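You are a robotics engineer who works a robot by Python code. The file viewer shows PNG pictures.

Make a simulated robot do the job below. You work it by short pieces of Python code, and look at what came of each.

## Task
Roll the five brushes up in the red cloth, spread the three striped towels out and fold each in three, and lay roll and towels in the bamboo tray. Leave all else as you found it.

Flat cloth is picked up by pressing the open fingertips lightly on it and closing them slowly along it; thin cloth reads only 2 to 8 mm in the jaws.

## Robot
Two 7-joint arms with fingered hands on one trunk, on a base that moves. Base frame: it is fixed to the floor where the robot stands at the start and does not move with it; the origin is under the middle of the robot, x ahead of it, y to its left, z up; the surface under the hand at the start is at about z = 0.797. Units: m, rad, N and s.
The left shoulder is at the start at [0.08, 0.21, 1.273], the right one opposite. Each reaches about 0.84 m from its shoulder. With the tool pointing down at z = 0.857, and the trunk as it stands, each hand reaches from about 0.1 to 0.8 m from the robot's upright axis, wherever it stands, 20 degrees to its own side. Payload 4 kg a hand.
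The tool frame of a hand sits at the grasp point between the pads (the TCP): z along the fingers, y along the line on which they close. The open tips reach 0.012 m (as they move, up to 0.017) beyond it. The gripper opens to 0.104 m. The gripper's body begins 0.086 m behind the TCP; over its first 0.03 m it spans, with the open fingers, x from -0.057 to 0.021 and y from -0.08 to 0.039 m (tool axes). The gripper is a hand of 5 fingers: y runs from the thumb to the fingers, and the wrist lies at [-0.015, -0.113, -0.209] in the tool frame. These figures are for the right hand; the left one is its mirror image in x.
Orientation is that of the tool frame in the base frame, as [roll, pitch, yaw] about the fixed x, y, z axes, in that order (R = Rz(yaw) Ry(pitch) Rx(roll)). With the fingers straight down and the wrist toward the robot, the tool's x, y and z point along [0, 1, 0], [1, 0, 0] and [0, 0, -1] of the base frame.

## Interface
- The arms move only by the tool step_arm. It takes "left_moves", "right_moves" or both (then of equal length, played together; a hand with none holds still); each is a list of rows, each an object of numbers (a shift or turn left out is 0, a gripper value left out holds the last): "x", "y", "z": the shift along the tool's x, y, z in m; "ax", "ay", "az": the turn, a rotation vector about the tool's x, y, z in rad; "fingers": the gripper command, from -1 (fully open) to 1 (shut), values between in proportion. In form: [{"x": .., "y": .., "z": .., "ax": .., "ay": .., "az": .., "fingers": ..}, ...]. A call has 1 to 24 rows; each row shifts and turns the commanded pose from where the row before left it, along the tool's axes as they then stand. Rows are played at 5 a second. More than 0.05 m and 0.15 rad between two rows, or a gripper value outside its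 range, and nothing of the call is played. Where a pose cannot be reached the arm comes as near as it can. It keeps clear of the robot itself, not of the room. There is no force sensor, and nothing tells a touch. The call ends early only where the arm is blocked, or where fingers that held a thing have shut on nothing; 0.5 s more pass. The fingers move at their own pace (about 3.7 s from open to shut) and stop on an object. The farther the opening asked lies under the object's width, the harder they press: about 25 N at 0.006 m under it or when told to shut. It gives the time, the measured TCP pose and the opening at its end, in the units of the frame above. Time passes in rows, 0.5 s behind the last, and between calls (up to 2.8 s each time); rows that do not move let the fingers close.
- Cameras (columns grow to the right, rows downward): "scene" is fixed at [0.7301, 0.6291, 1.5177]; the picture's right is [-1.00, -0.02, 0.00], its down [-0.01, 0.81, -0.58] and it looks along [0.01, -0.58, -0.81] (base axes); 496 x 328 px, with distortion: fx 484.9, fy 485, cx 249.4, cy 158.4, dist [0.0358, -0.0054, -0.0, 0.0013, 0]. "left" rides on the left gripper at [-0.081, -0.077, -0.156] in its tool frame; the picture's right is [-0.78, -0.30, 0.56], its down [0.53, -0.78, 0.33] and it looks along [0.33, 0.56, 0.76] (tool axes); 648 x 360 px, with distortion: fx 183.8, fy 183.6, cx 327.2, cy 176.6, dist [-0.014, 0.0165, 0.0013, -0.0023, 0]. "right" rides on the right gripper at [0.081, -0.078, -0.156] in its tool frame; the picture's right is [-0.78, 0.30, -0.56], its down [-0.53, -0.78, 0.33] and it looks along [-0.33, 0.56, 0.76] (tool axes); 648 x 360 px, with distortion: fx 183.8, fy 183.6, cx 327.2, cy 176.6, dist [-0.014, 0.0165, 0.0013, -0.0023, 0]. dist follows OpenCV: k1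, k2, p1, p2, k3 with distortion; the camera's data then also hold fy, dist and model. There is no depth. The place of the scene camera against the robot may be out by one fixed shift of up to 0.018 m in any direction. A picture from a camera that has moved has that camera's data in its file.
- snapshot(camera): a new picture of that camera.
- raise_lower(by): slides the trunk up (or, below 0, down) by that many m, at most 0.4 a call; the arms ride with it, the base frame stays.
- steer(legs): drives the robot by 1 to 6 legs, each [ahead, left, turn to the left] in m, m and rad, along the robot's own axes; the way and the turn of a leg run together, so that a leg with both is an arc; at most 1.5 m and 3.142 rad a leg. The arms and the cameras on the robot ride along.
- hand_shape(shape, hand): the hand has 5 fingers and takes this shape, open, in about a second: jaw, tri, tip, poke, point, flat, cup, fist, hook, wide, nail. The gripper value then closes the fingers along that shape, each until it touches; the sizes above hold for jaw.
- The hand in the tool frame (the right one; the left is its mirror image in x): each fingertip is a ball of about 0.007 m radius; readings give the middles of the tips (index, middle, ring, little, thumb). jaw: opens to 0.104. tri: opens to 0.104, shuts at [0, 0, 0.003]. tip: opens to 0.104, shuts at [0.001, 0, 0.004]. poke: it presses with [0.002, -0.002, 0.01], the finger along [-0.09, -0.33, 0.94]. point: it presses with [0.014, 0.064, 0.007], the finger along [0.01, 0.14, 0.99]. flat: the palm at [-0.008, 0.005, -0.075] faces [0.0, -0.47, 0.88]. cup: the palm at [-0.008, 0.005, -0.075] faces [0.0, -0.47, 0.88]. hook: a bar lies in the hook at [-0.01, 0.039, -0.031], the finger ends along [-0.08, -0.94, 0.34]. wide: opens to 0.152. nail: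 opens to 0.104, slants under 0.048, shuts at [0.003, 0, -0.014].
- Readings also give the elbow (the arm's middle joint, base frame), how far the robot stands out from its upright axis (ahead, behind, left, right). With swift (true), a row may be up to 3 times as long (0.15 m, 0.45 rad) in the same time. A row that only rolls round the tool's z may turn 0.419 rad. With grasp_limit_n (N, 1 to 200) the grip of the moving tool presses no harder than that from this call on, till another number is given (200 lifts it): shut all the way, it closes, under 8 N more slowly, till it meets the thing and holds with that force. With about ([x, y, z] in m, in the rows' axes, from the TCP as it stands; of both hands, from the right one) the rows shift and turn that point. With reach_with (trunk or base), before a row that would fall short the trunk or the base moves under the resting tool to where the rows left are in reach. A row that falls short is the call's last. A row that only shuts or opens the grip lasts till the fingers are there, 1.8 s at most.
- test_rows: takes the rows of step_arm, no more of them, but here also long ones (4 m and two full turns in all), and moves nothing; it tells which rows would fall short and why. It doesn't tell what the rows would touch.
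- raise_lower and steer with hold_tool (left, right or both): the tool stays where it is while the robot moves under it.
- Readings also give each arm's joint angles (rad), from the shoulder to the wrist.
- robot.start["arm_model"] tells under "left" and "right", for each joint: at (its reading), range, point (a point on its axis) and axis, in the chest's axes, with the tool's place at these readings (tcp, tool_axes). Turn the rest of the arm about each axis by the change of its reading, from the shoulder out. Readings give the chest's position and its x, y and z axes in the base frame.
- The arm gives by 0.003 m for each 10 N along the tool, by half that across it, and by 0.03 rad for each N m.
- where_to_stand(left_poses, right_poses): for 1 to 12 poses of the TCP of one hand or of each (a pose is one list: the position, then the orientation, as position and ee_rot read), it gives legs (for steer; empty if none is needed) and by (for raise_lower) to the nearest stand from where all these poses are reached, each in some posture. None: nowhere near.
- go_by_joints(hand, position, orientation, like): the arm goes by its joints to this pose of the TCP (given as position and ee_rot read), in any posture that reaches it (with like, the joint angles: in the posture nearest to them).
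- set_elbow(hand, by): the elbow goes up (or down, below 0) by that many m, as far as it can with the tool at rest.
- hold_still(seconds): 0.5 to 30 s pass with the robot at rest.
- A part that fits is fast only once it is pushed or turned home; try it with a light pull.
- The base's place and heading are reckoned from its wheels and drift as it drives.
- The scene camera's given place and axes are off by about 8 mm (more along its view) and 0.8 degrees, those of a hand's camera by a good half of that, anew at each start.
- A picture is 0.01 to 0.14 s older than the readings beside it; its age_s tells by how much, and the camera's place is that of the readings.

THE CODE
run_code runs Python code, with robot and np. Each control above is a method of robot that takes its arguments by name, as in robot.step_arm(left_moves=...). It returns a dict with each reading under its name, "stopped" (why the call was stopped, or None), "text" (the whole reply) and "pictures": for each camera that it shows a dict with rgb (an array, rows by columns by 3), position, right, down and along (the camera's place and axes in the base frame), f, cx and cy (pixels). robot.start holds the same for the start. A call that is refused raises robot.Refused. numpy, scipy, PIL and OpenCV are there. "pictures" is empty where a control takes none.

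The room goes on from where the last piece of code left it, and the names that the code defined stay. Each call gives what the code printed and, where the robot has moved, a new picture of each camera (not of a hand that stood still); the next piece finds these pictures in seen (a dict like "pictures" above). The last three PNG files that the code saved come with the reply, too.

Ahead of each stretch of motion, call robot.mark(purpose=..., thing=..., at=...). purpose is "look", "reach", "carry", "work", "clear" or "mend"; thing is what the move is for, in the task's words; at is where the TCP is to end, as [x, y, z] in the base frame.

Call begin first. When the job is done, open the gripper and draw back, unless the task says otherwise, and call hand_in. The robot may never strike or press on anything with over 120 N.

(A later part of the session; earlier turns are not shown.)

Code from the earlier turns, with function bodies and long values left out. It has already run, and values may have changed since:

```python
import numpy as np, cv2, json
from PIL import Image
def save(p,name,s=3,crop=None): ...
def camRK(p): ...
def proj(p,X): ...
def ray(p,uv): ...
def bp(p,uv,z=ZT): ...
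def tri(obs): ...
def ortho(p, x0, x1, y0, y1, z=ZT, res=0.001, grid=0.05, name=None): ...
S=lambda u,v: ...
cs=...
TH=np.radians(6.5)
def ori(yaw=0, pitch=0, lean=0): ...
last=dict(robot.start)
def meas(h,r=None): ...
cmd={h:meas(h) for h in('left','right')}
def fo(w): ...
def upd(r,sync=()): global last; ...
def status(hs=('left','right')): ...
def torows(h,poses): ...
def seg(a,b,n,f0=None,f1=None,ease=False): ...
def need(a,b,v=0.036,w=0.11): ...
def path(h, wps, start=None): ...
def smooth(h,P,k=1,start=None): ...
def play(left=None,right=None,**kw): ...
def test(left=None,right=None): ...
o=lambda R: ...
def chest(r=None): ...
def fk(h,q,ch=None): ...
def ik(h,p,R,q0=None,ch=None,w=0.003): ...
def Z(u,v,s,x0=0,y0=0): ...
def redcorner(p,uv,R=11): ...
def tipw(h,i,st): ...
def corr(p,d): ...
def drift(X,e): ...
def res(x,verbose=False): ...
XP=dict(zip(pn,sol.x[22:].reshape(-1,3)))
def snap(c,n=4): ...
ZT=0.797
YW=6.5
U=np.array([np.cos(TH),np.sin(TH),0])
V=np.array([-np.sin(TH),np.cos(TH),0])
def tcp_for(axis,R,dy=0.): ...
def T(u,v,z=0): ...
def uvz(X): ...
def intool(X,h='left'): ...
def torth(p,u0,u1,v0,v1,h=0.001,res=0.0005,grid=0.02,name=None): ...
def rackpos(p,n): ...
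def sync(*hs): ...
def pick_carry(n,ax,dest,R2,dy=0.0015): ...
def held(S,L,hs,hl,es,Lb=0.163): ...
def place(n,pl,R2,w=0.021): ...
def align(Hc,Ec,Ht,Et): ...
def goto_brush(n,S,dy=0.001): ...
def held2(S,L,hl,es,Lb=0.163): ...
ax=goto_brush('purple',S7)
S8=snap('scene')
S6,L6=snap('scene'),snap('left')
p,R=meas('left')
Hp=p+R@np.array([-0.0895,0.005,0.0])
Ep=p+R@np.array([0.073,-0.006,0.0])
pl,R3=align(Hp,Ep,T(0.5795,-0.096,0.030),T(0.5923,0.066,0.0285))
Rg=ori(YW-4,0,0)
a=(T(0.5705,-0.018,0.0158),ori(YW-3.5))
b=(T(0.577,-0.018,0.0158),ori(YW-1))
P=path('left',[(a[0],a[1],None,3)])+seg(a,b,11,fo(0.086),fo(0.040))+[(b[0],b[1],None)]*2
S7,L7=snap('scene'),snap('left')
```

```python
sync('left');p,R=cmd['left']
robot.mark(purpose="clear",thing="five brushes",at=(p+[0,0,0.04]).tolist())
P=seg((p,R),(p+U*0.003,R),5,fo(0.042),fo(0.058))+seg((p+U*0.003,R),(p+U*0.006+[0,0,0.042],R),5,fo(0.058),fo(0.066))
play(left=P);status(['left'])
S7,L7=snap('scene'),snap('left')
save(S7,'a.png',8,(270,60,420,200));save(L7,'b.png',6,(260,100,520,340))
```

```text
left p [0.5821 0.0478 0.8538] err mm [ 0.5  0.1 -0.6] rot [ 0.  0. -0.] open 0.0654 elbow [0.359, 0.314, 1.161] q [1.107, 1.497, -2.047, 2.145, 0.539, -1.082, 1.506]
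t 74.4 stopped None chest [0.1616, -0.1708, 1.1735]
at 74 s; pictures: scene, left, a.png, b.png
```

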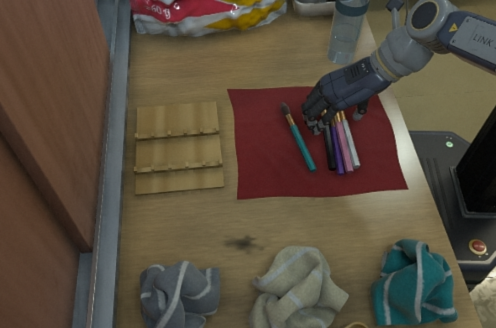

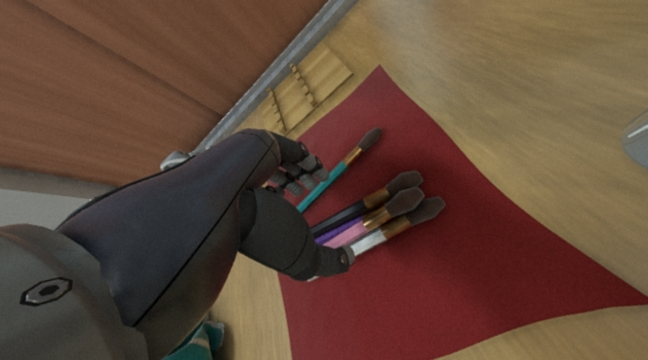

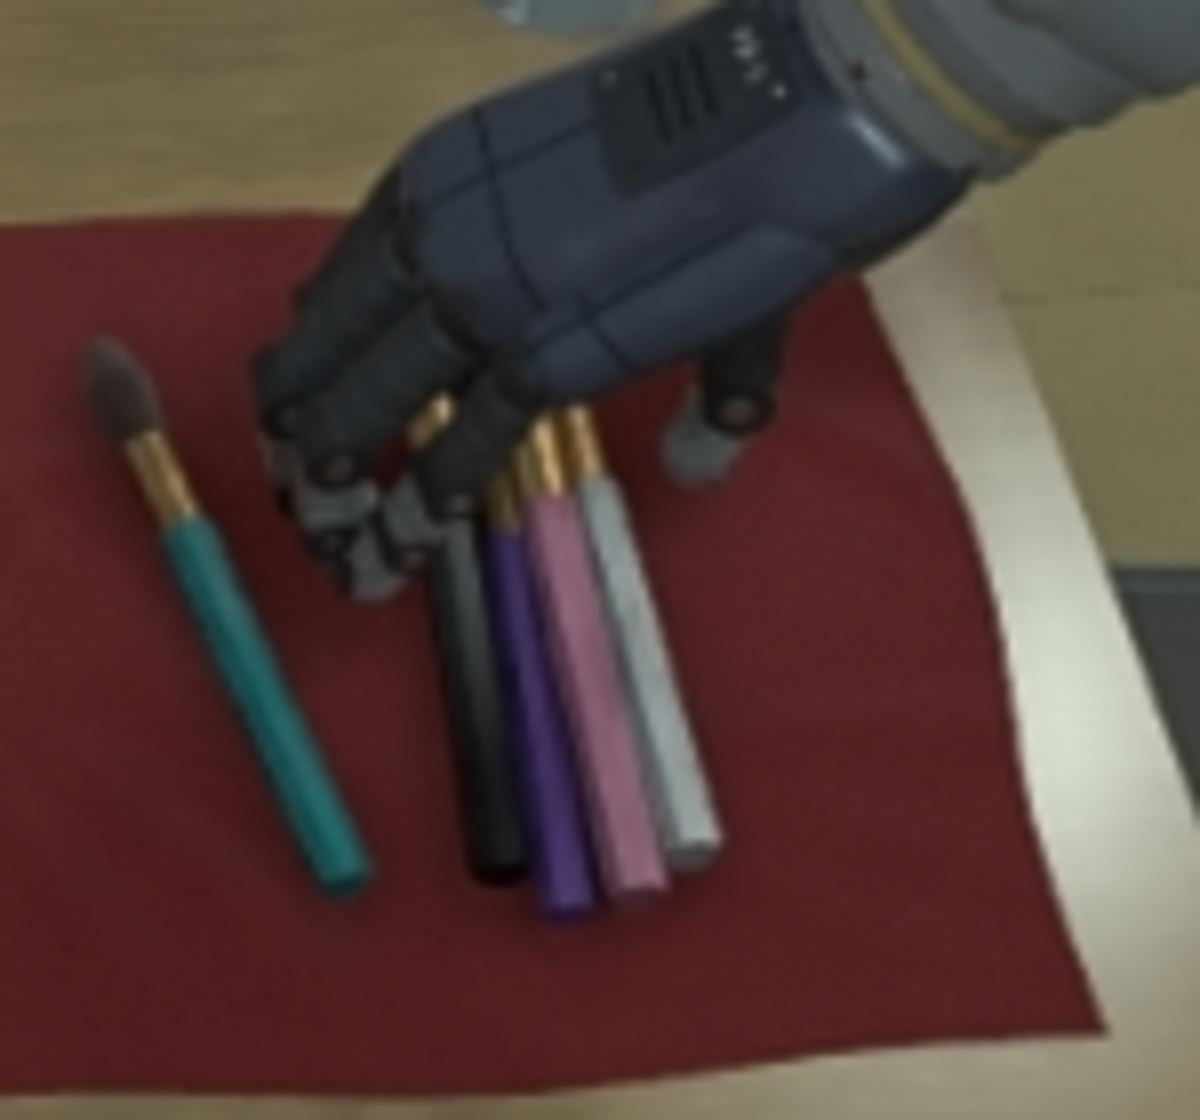

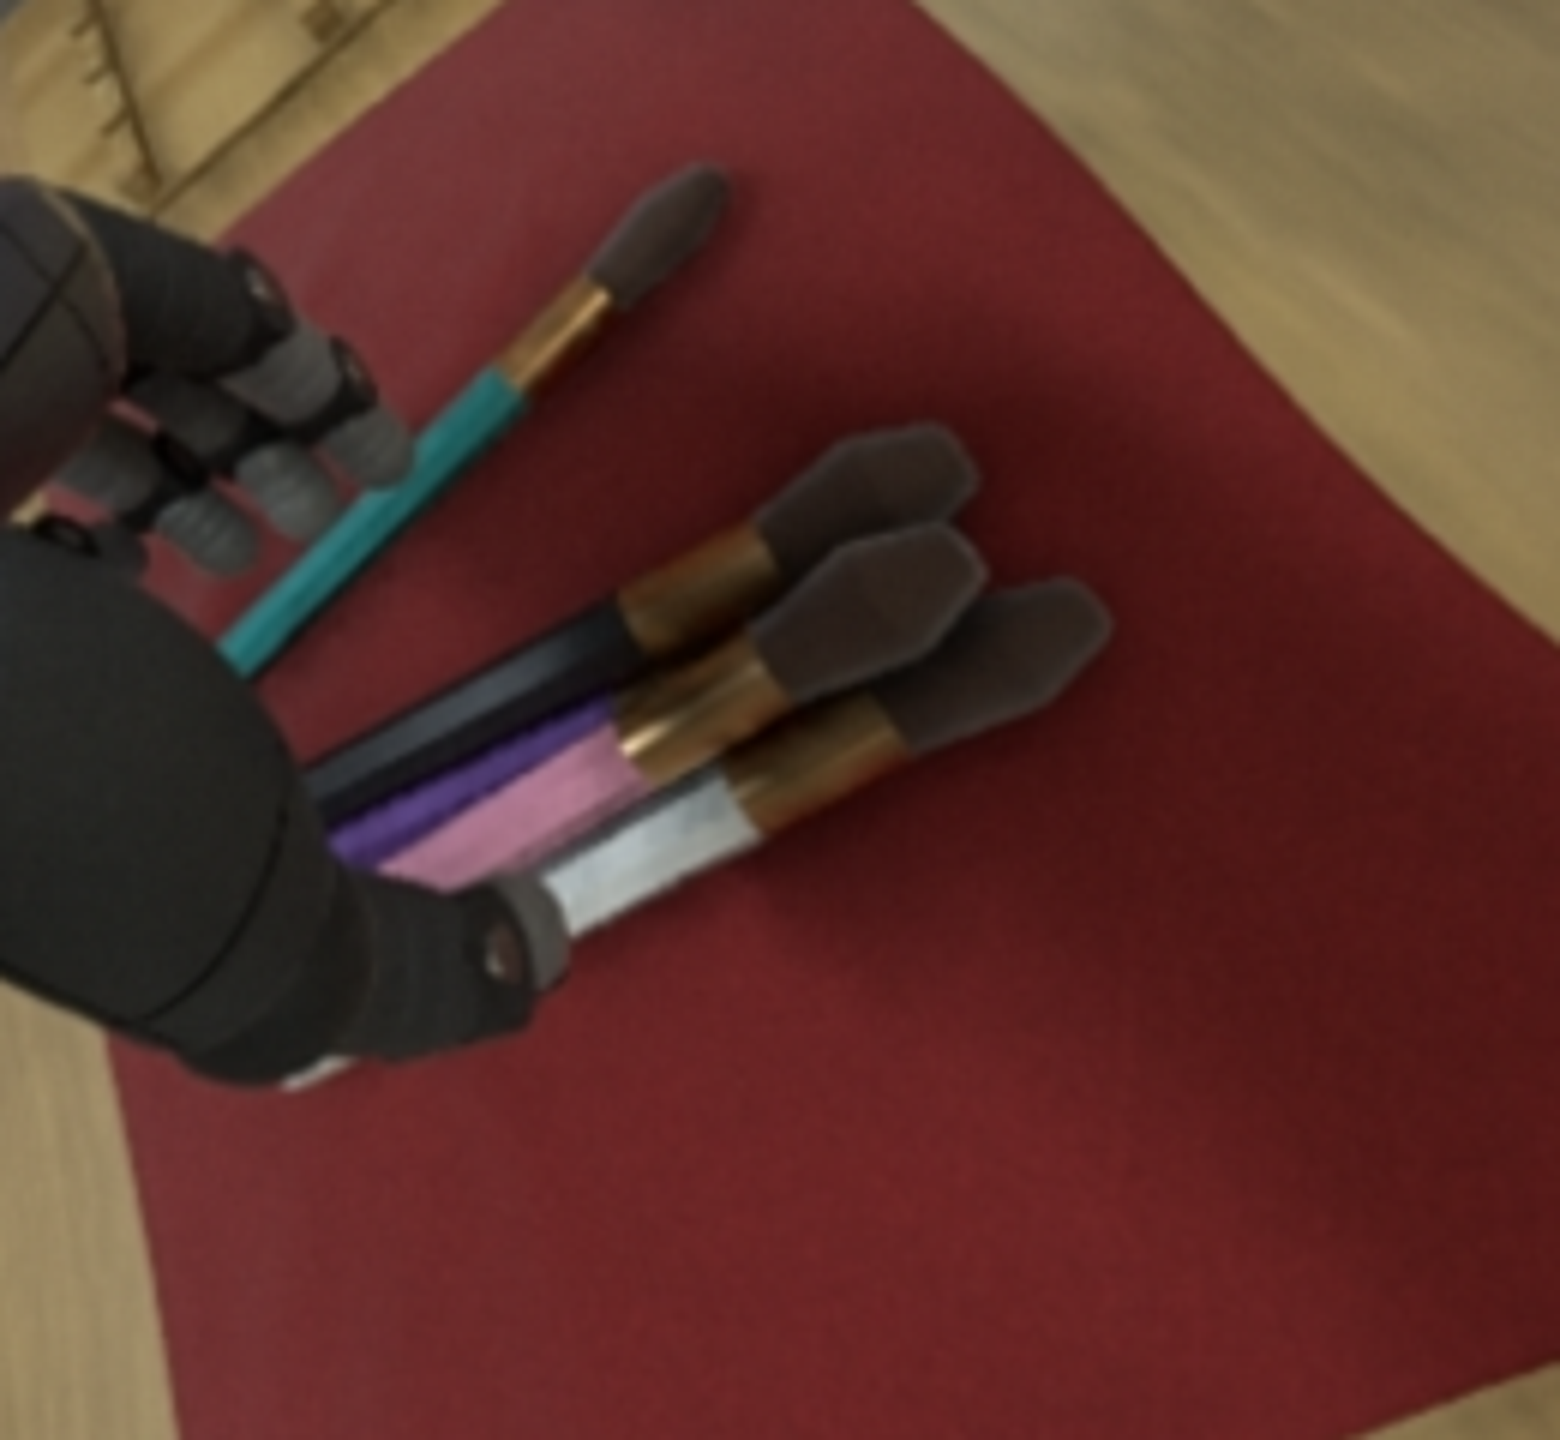

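```python
pts={'teal':[(345,878),(188,530),(102,355)],'black':[(500,868),(455,510)],'purple':[(568,905),(510,540)],'pink':[(638,890),(548,505)],'white':[(695,850),(603,490)]}
for n,q in pts.items(): print(n,uvz(bp(S7,[Z(*a,8,270,60) for a in q],ZT+0.0095)).round(4).tolist())
J,e=tri([(S7,Z(188,530,8,270,60)),(L7,Z(510,385,6,260,100))]);print(uvz(J),e)
for n,q in {'black':[(630,625),(950,455)],'pink':[(628,745),(965,550)],'white':[(745,805),(1085,605)]}.items(): print(n,uvz(bp(L7,[Z(*a,6,260,100) for a in q],ZT+0.0105)).round(4).tolist())
E,Jt=bp(S7,[Z(345,878,8,270,60),Z(188,530,8,270,60)],ZT+0.009)
d=(E-Jt)/np.linalg.norm(E-Jt);yw=np.degrees(np.arctan2(-d[0],d[1]));g=Jt+d*0.031;g[2]=ZT+0.0138;print(yw,uvz(g))
Rg=ori(yw,2)
robot.mark(purpose="mend",thing="teal brush",at=g.tolist())
sync('left')
P=smooth('left',path('left',[(g+[0,0,0.034],Rg,0.028,5),(g+[0,0,0.012],Rg,None,2)]))+seg((g+[0,0,0.012],Rg),(g,Rg),2)
play(left=P,grasp_limit_n=8);status(['left'])
play(left=[(g,Rg,fo(0.012)),(g,Rg,1.0),(g,Rg,1.0)]);print(last['left_opening'],last['left_fingertips'])
if last['left_opening']>0.005:
    R3=ori(YW-3,-4,-1)
    play(left=smooth('left',path('left',[(g+[0,0,0.007],None,None,1),(g+[0,0,0.022],None,None,1),(T(0.62,-0.008,0.042),None,None,1),(T(0.587,-0.008,0.040),R3,None,3)])));status(['left'])
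S6,L6=snap('scene'),snap('left')
save(S6,'a.png',8,(270,60,420,200));save(L6,'b.png',6,(260,100,500,300))
```

```text
teal [[0.63, 0.0619, 0.0095], [0.6499, -0.0396, 0.0095], [0.6627, -0.0961, 0.0095]]
black [[0.5952, 0.0623, 0.0095], [0.5857, -0.0401, 0.0095]]
purple [[0.5822, 0.0733, 0.0095], [0.5745, -0.0299, 0.0095]]
pink [[0.5659, 0.0708, 0.0095], [0.5634, -0.0397, 0.0095]]
white [[0.5509, 0.0613, 0.0095], [0.5494, -0.0431, 0.0095]]
[ 0.6501 -0.04    0.0095] [0.0004, 0.0004]
black [[0.5894, -0.0403, 0.0105], [0.5859, -0.1015, 0.0105]]
pink [[0.5704, -0.0302, 0.0105], [0.5711, -0.0946, 0.0105]]
white [[0.5525, -0.044, 0.0105], [0.5553, -0.1036, 0.0105]]
17.574211351540168 [ 0.6438 -0.0096  0.0138]
left p [0.6405 0.0639 0.811 ] err mm [-0.3  0.6  0.2] rot [-0.1  0.3  0.3] open 0.0294 elbow [0.39, 0.293, 1.116] q [0.981, 1.346, -2.046, 1.885, 0.447, -1.148, 1.627]
t 76.5 stopped None chest [0.1618, -0.1707, 1.1742]
0.0078 [[-0.0063, 0.0095, 0.0034], [0.0109, 0.0081, 0.0034], [0.027, 0.0066, 0.0005], [0.0416, 0.0062, -0.0121], [-0.0004, -0.0124, 0.0025]]
left p [0.5835 0.0582 0.8376] err mm [-0.6 -0.3  0.6] rot [-0.   0.2  0.3] open 0.0066 elbow [0.354, 0.317, 1.168] q [1.127, 1.52, -2.07, 2.07, 0.648, -0.955, 1.395]
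t 80.4 stopped None chest [0.1613, -0.1705, 1.1734]
at 80 s; pictures: scene, left, a.png, b.png
```

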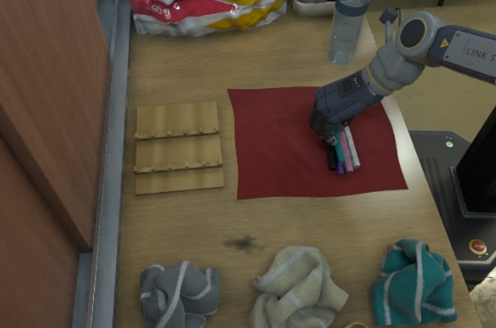

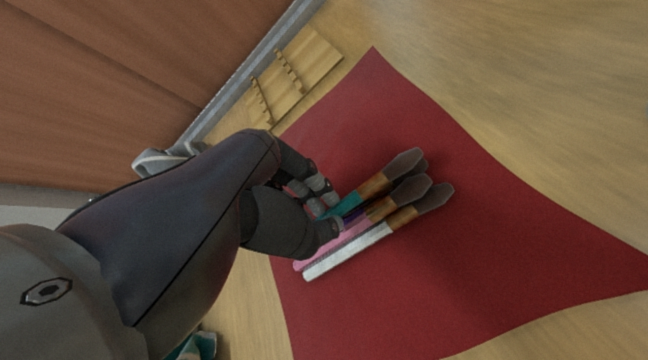

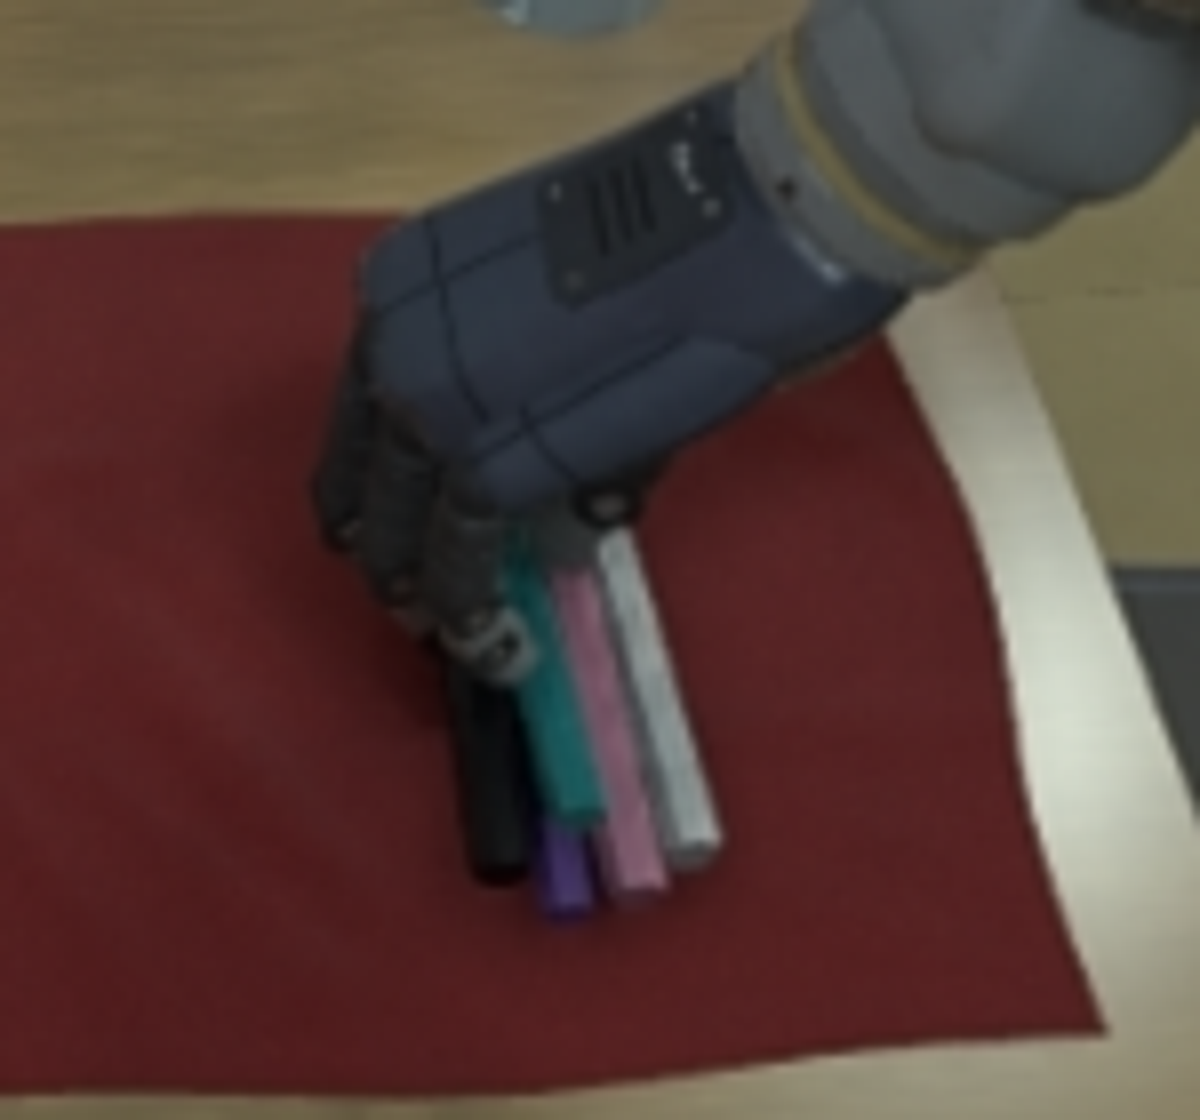

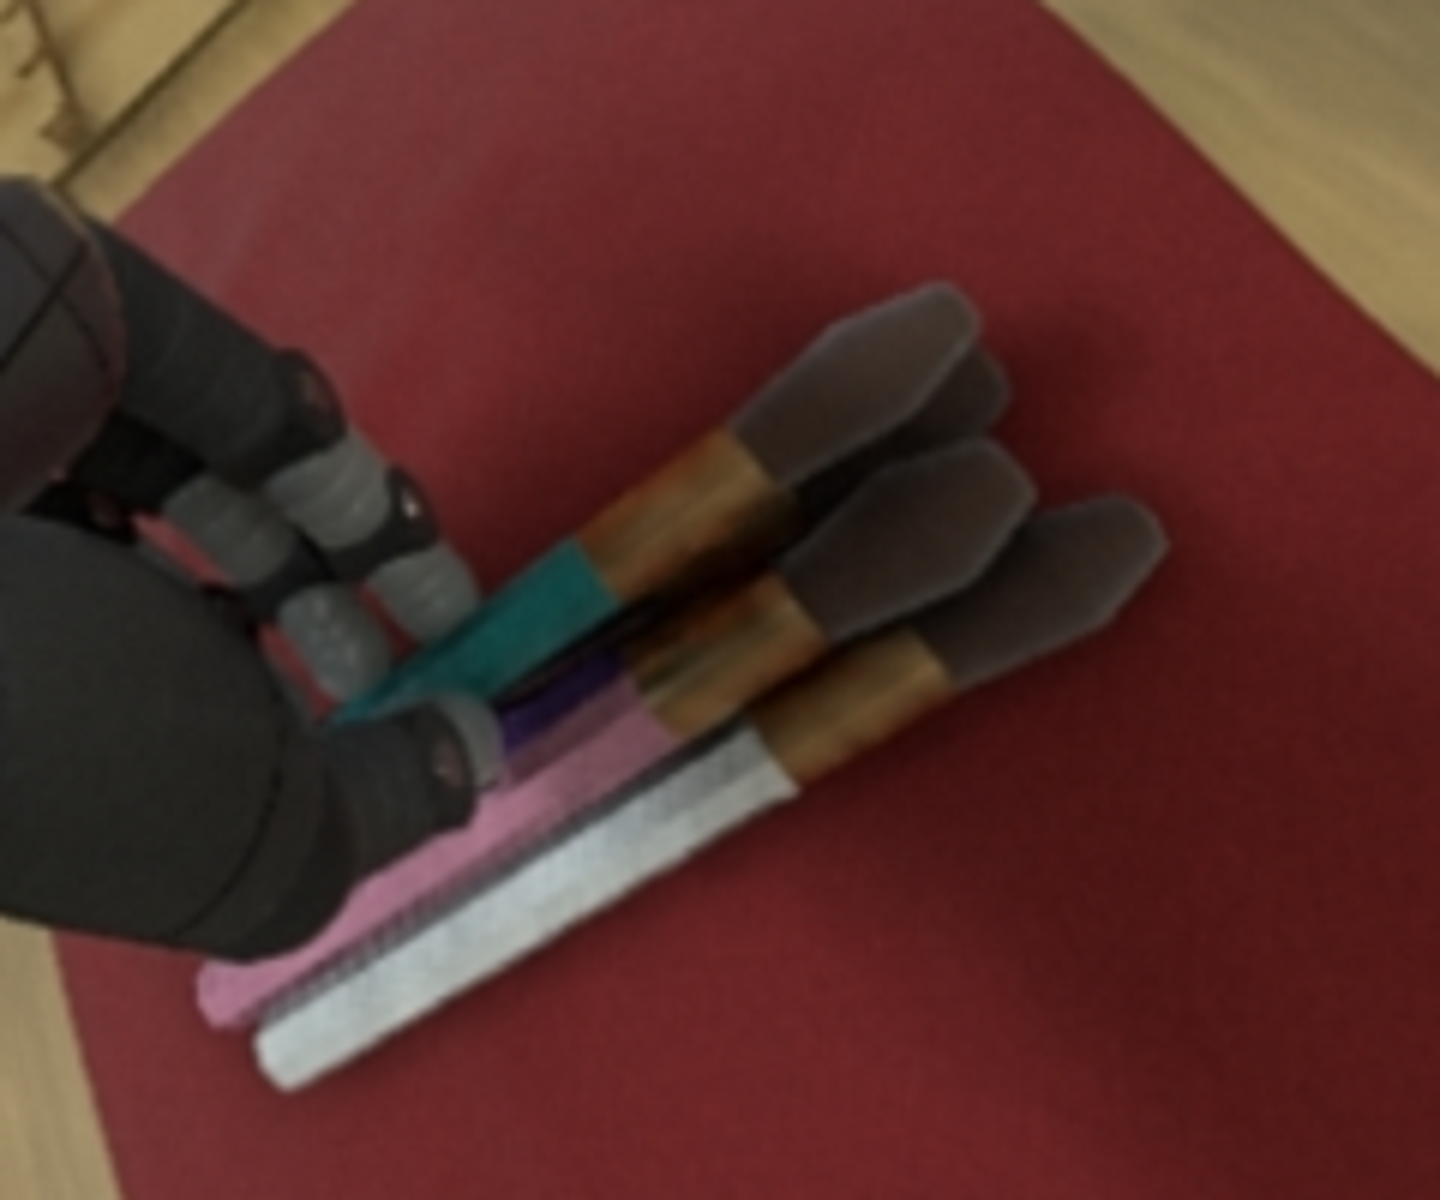

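```python
p,R=meas('left');c,v=ray(L6,Z(955,305,6,260,100));print([intool(c+t*v[0]).round(4).tolist() for t in(0.17,0.175,0.18,0.185)])
Hp=p+R@np.array([-0.0895,0.005,0.002]);Ep=p+R@np.array([0.073,-0.0075,0.005])
print(uvz(Hp),uvz(Ep),proj(L6,Hp),Z(955,305,6,260,100),proj(S6,Ep),Z(582,818,8,270,60))
pl,R3=align(Hp,Ep,T(0.579,-0.095,0.0305),T(0.584,0.067,0.0245));print(uvz(pl))
sync('left')
robot.mark(purpose="mend",thing="teal brush",at=pl.tolist())
play(left=path('left',[(pl,R3,None,3)]));status(['left'])
robot.mark(purpose="clear",thing="teal brush",at=(pl+[0,0,0.06]).tolist())
play(left=[(pl,R3,fo(0.014)),(pl,R3,fo(0.02)),(pl+[0,0,0.003],R3,fo(0.026))]+seg((pl+[0,0,0.003],R3),(pl+[0,0,0.06],R3),4,None,fo(0.04)),grasp_limit_n=10);status(['left'])
S7,L7=snap('scene'),snap('left')
save(S7,'a.png',8,(270,60,420,200));save(L7,'b.png',6,(260,100,520,340))
```

```text
[[-0.0929, 0.0071, 0.0094], [-0.0936, 0.0094, 0.0138], [-0.0942, 0.0117, 0.0182], [-0.0948, 0.014, 0.0226]]
[ 0.5861 -0.0979  0.0395] [0.5826 0.065  0.0351] [414.6526 150.6618] (418.75, 150.41666666666666) [341.7961 160.5319] (342.3125, 161.8125)
[ 0.5839 -0.0059  0.0307]
left p [0.5806 0.061  0.8275] err mm [-0.2  0.7 -0.2] rot [-0.2  0.  -0.3] open 0.0066 elbow [0.345, 0.32, 1.163] q [1.161, 1.503, -2.107, 2.059, 0.609, -0.887, 1.351]
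t 81.3 stopped None chest [0.1615, -0.1706, 1.1734]
left p [0.5804 0.0612 0.8873] err mm [-0.4  0.9 -0.4] rot [-0.3  0.  -0.3] open 0.039 elbow [0.338, 0.32, 1.216] q [1.178, 1.684, -1.963, 2.143, 0.848, -0.906, 1.299]
t 84.0 stopped None chest [0.1613, -0.1708, 1.1738]
at 84 s; pictures: scene, left, a.png, b.png
```

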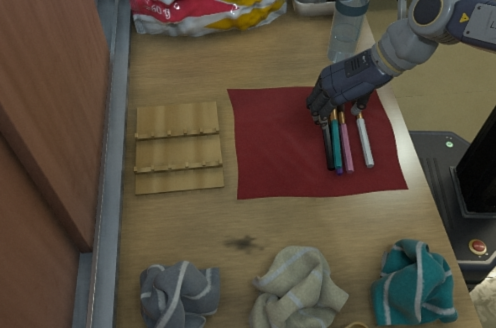

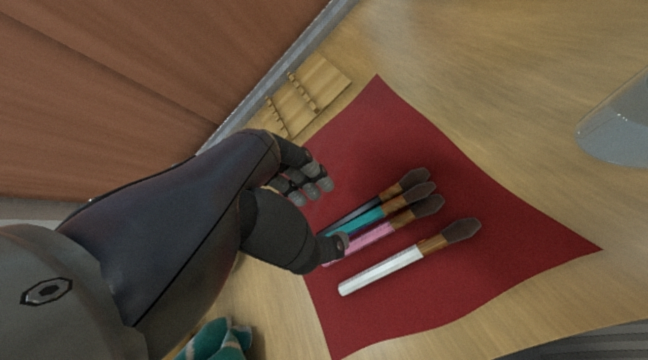

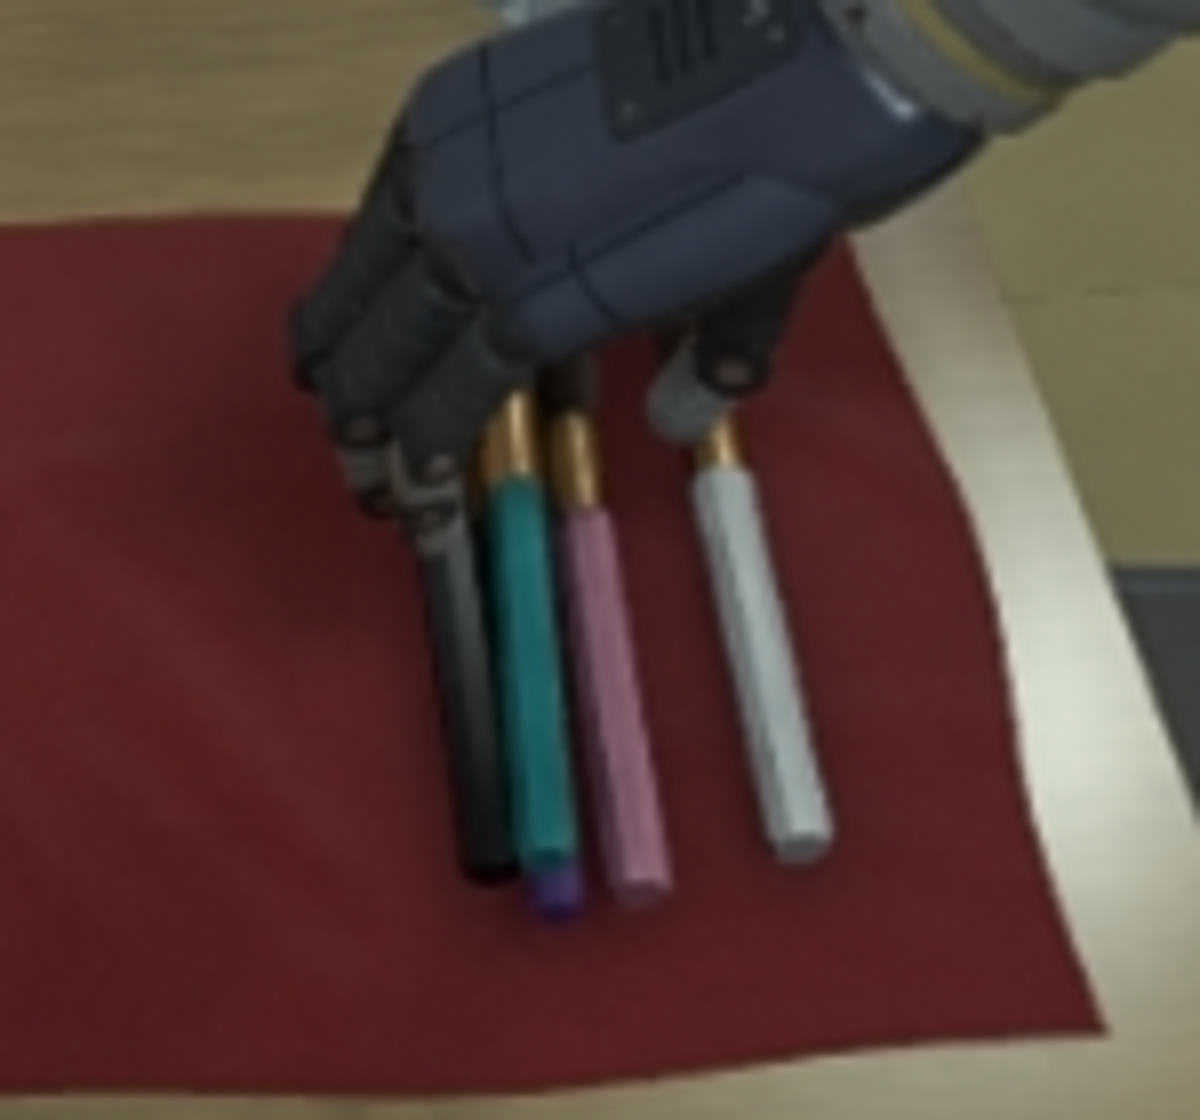

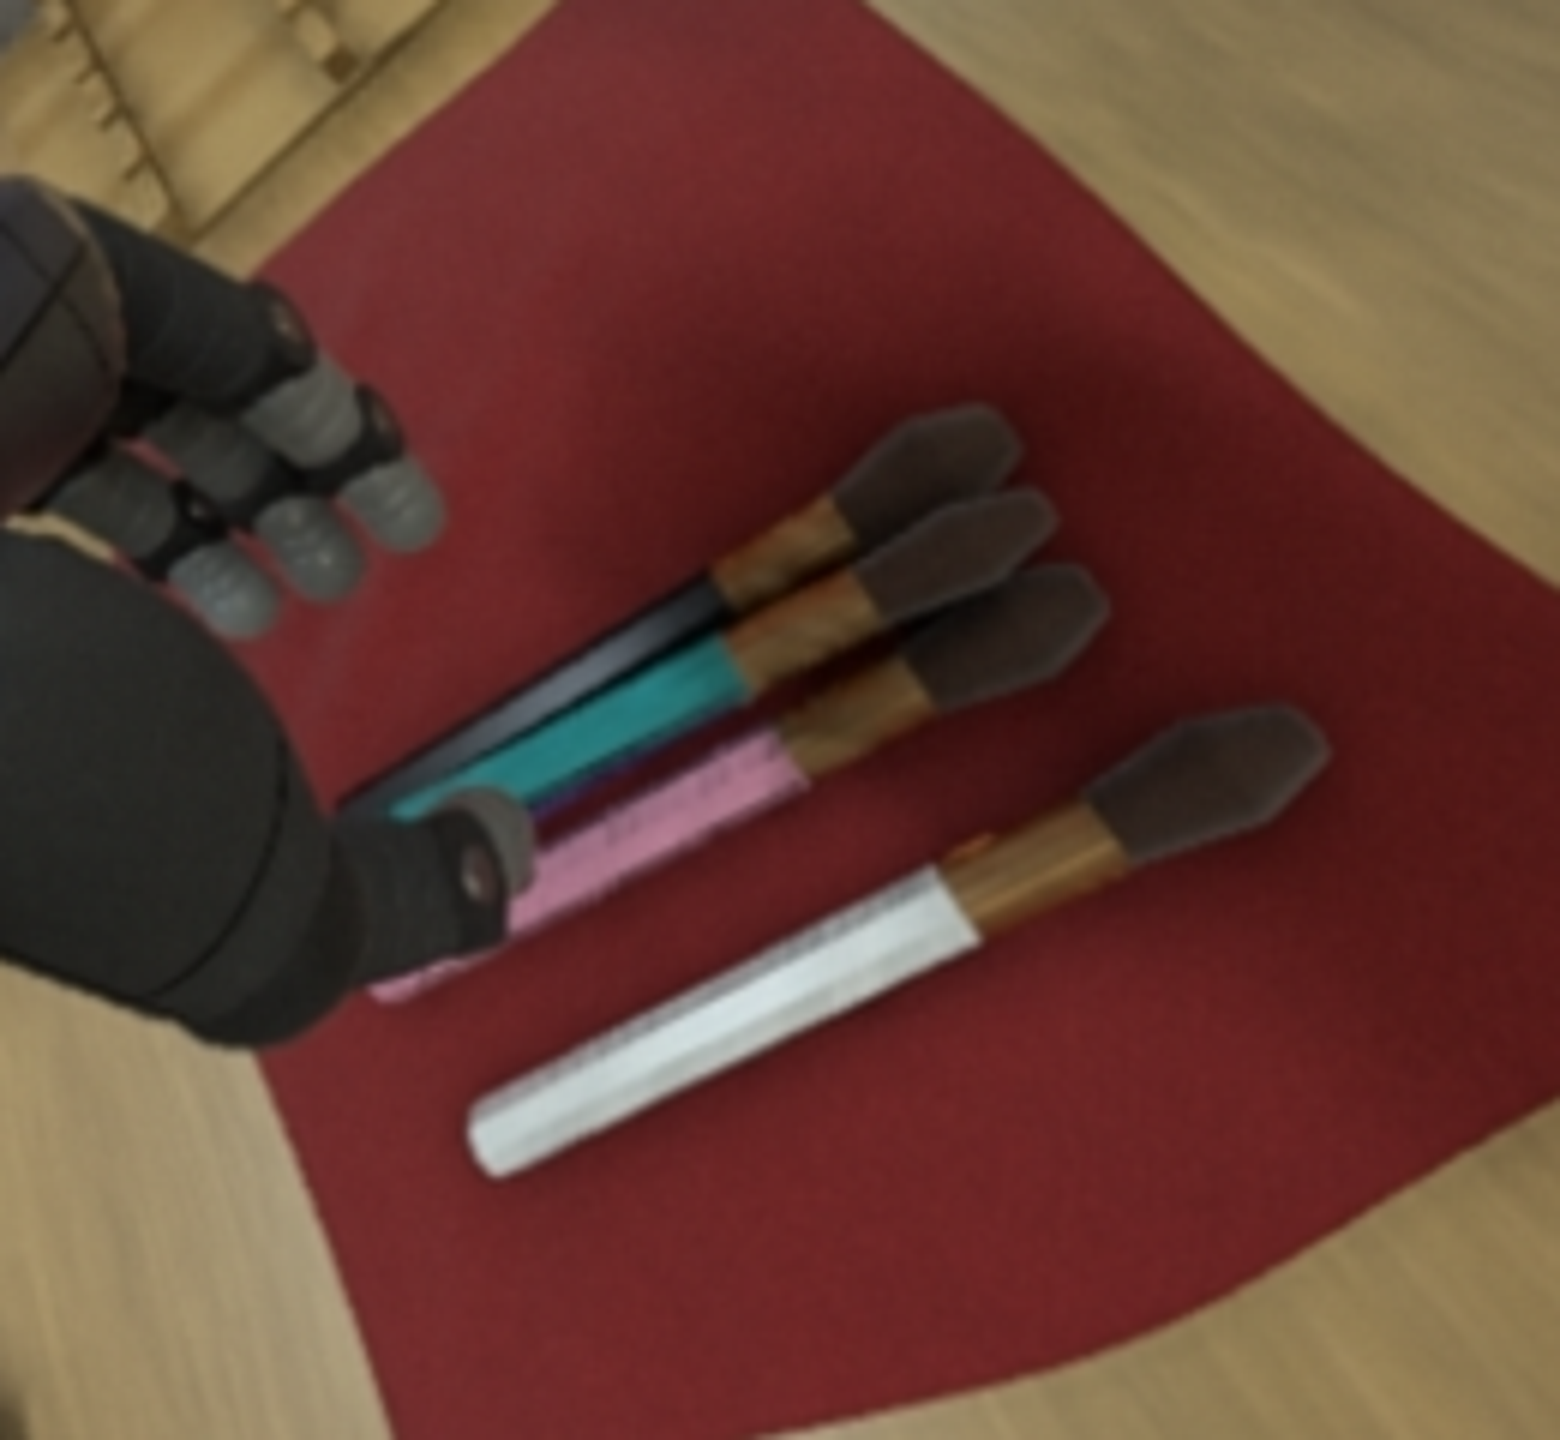

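```python
robot.mark(purpose="reach",thing="red cloth",at=meas('left')[0].tolist())
r=upd(robot.steer(legs=[[-0.122,0.12,0.0],[0,0,float(TH)+0.003]],hold_tool='left'),sync=('left','right'));status();print(last['robot x, y, heading'],last['stands out'])
S9,L9,R9=snap('scene'),snap('left'),snap('right')
def overlay(p,X,name,s=4,crop=None,col=(0,255,0)):
    im=p['rgb'];crop=crop or (0,0,im.shape[1],im.shape[0])
    im=cv2.resize(im[crop[1]:crop[3],crop[0]:crop[2]],None,fx=s,fy=s,interpolation=cv2.INTER_CUBIC)
    for uv in proj(p,np.array(X)):
        if np.isfinite(uv).all(): cv2.circle(im,(int((uv[0]-crop[0]+.5)*s),int((uv[1]-crop[1]+.5)*s)),3,col,-1)
    Image.fromarray(im).save(name)
tips=lambda h:[tipw(h,i,last) for i in range(5)]
overlay(S9,tips('left')+[XP[k] for k in cs],'a.png',6,(220,50,430,210))
for k in cs:
    uv=proj(L9,XP[k])
    try: w=redcorner(L9,uv);print(k,uv,np.round(w,1),bp(L9,w,0.798)-XP[k])
    except Exception as e: print(k,uv,'-')
```

```text
left p [0.5799 0.061  0.8876] err mm [0. 0. 0.] rot [0. 0. 0.] open 0.039 elbow [0.341, 0.334, 1.185] q [0.407, 1.6, -1.843, 1.543, 1.042, -1.028, 1.26]
right p [ 0.301  -0.1717  0.8998] err mm [0. 0. 0.] rot [0. 0. 0.] open 0.1038 elbow [0.012, -0.2, 0.904] q [0.436, -0.412, 0.326, 2.464, 1.183, -1.887, -1.182]
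t 89.4 stopped None chest [0.0384, -0.0501, 1.1712]
[0.0375, -0.0472, 0.116] [0.62, 0.27, 0.42, 0.36]
farR [376.9198  73.0318] [375.7  74.4] [-0.0005  0.0027 -0.0001]
nearR [603.7609 249.5565] [601.3 251.8] [-0.001   0.0019 -0.0004]
nearL [332.844  362.9716] [329.9 359.6] [0.0034 0.0026 0.0004]
farL [270.1554 169.9889] [277.4 169.8] [-0.011  -0.0171 -0.0006]
at 89 s; pictures: scene, right, a.png
```

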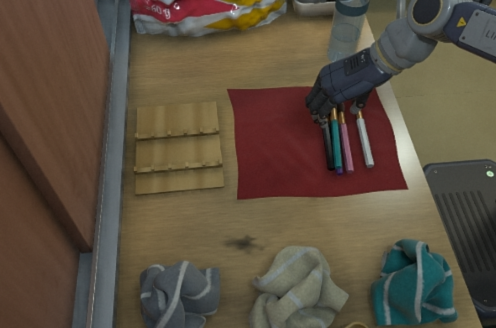

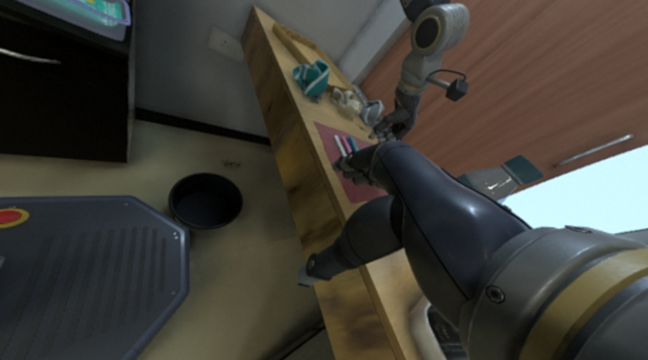

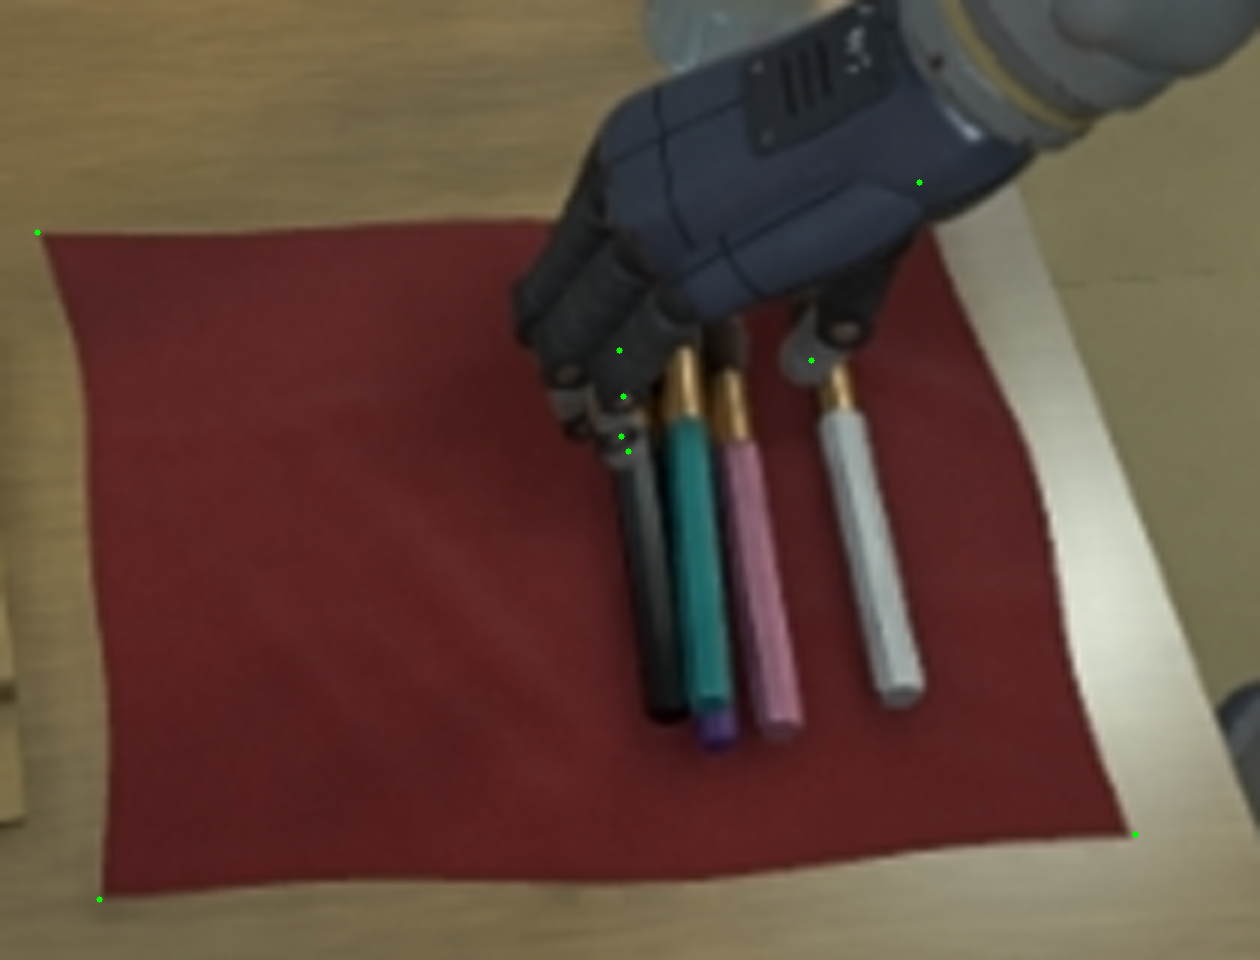

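```python
print(uvz(bp(S9,[Z(1020,180,6,220,50),Z(1218,705,6,220,50),Z(1120,443,6,220,50)],0.797)))
print(uvz(bp(R9,[(253,5),(300,112),(349,220),(390,340)],0.797)))
print('cab floor corner',bp(R9,(127,162),0),'other',bp(R9,(0,154),0),'wall',bp(R9,[(140,120),(265,143)],0))
c,v=ray(R9,(134,22));v=v[0];f=bp(R9,(127,162),0);t=((f[:2]-c[:2])@v[:2])/(v[:2]@v[:2]);print('cab top',c+t*v)
torth(S9,0.40,0.66,-0.18,0.14,0.0,name='a.png');torth(L9,0.40,0.66,-0.18,0.14,0.0,name='b.png')
save(R9,'c.png',4,(0,0,400,250))
def tcp_f(F,R,w): return F-R@np.array([0,w/2+0.0068,0.004])
Ra=ori(YW,42)
a=tcp_f(T(0.493,-0.026,0.03),Ra,0.092);b=tcp_f(T(0.437,-0.026,0.008),Ra,0.004)
P=path('left',[(a,Ra,None,10),(b,Ra,None,4),(T(0.49,-0.026,0.06),ori(YW,0),None,5),(T(0.54,-0.026,0.03),ori(YW,-45),None,5)])
test(left=P)
```

```text
[[ 0.4312 -0.1513  0.    ]
 [ 0.4296  0.0683  0.    ]
 [ 0.43   -0.0339  0.    ]]
[[ 0.4177  0.787   0.    ]
 [ 0.4285  0.1282  0.    ]
 [ 0.4396 -0.1851  0.    ]
 [ 0.4175 -0.3709  0.    ]]
cab floor corner [0.0363 0.5088 0.    ] other [-0.2182  0.4682  0.    ] wall [[0.0259 0.8012 0.    ]
 [0.7402 0.9127 0.    ]]
cab top [0.0482 0.5108 0.6429]
every row is in reach
left fingertips at the last pose, as now bent (base frame): [[0.556, 0.032, 0.805], [0.554, 0.049, 0.805], [0.555, 0.065, 0.806], [0.563, 0.082, 0.815], [0.517, 0.033, 0.845]]
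at 89 s; pictures: scene, a.png, b.png, c.png
```

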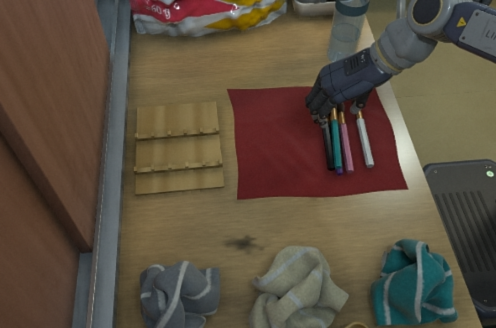

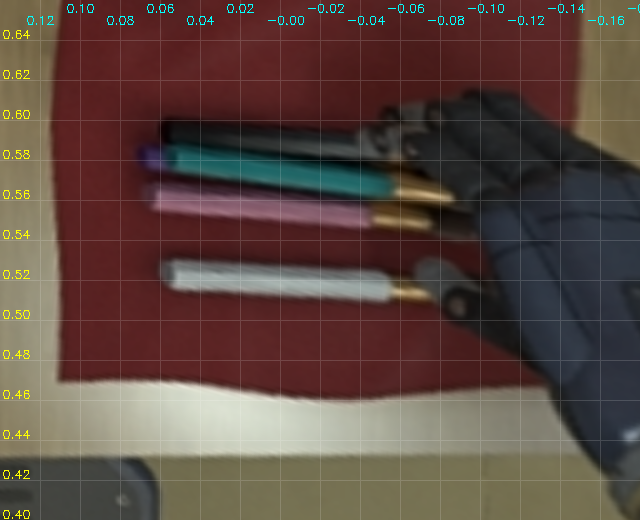

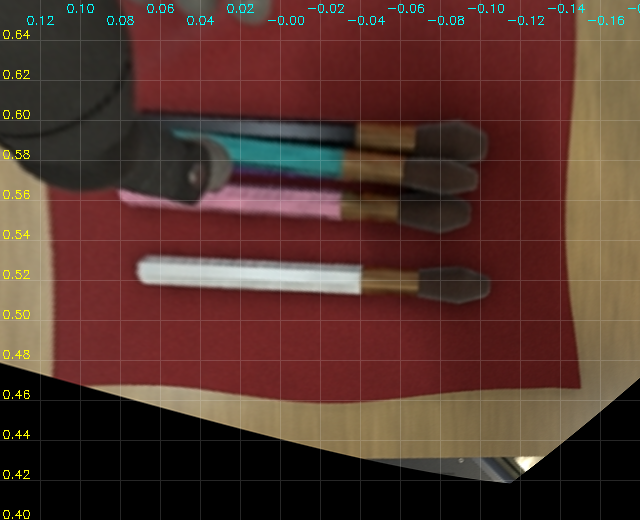

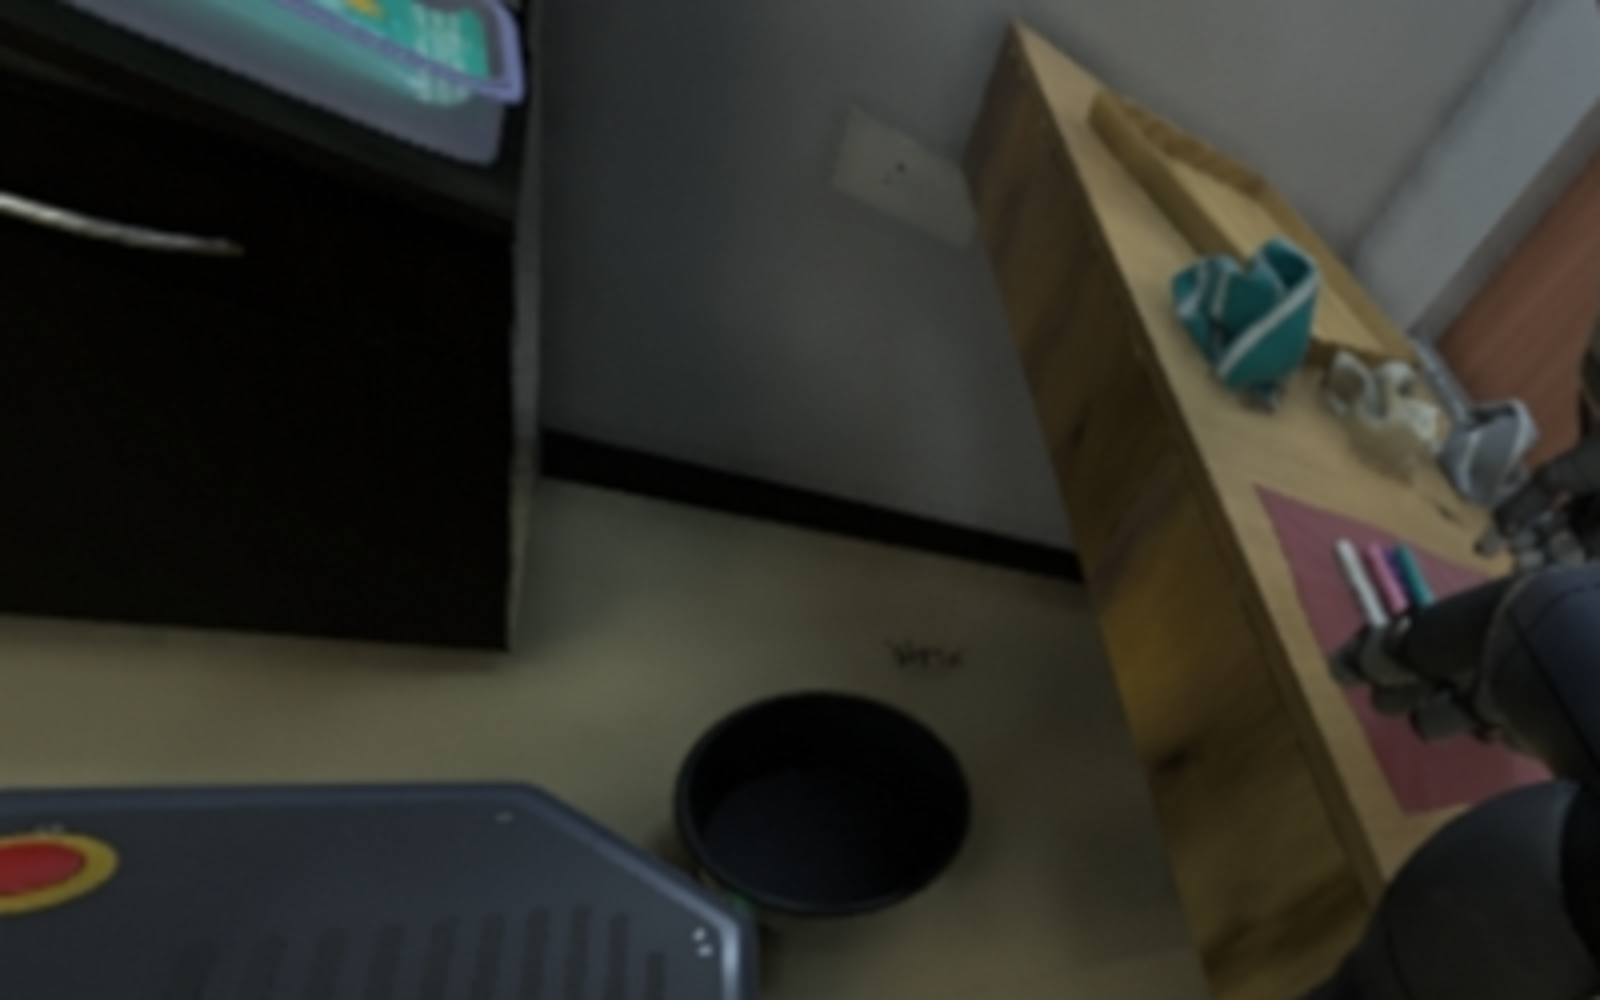

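```python
sync('left','right')
Ra=ori(YW,42);vv=-0.026
F0=T(0.490,vv,0.0075)
robot.mark(purpose="reach",thing="red cloth",at=tcp_f(F0,Ra,0.094).tolist())
a=cmd['left']
P=smooth('left',path('left',[(T(0.47,vv+0.005,0.075),ori(YW,22),0.094,5),(tcp_f(F0+[0,0,0.035]-U*0.012,Ra,0.094),Ra,None,4),(tcp_f(F0+[0,0,0.012],Ra,0.094),Ra,None,2)]))
Pr=seg(cmd['right'],(np.array([0.35,-0.25,0.93]),ori(50,12)),9,ease=True)
play(left=P,right=Pr);status();print(uvz(np.array(tips('left'))))
sync('left')
off=np.array(tips('left'))[:2].mean(0)-meas('left')[0];g=F0+V*0.0025-off
play(left=path('left',[(g,Ra,None,3)]));status(['left']);print(uvz(np.array(tips('left'))))
S9,L9=snap('scene'),snap('left')
save(S9,'a.png',6,(290,50,490,210));save(L9,'b.png',5,(240,80,520,340))
```

```text
left p [0.4475 0.025  0.7835] err mm [0.1 0.2 0. ] rot [0.  0.2 0.2] open 0.0951 elbow [0.325, 0.258, 1.006] q [0.199, 0.937, -2.4, 1.693, -0.459, -1.855, 2.218]
right p [ 0.3501 -0.2489  0.931 ] err mm [0.1 1.1 1. ] rot [ 0.1 -0.1  0.1] open 0.1038 elbow [0.087, -0.2991, 0.88] q [-0.908, -0.248, 1.747, 2.386, 1.264, -1.937, -0.784]
t 92.8 stopped None chest [0.0382, -0.0506, 1.1713]
[[ 0.4899 -0.0322  0.019 ]
 [ 0.4908 -0.0151  0.0203]
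 [ 0.4884  0.0018  0.0214]
 [ 0.4757  0.0166  0.0356]
 [ 0.4092 -0.0259 -0.0528]]
left p [0.4467 0.025  0.7714] err mm [-0.4 -0.1  0. ] rot [ 0.1 -0.2 -0.1] open 0.0951 elbow [0.306, 0.27, 0.987] q [0.269, 0.864, -2.386, 1.656, -0.557, -1.803, 2.176]
t 93.9 stopped None chest [0.038, -0.0506, 1.1702]
[[ 0.4891 -0.0318  0.0069]
 [ 0.49   -0.0147  0.0081]
 [ 0.4876  0.0022  0.009 ]
 [ 0.475   0.0172  0.0231]
 [ 0.4084 -0.0262 -0.0648]]
at 94 s; pictures: scene, right, left, a.png, b.png
```

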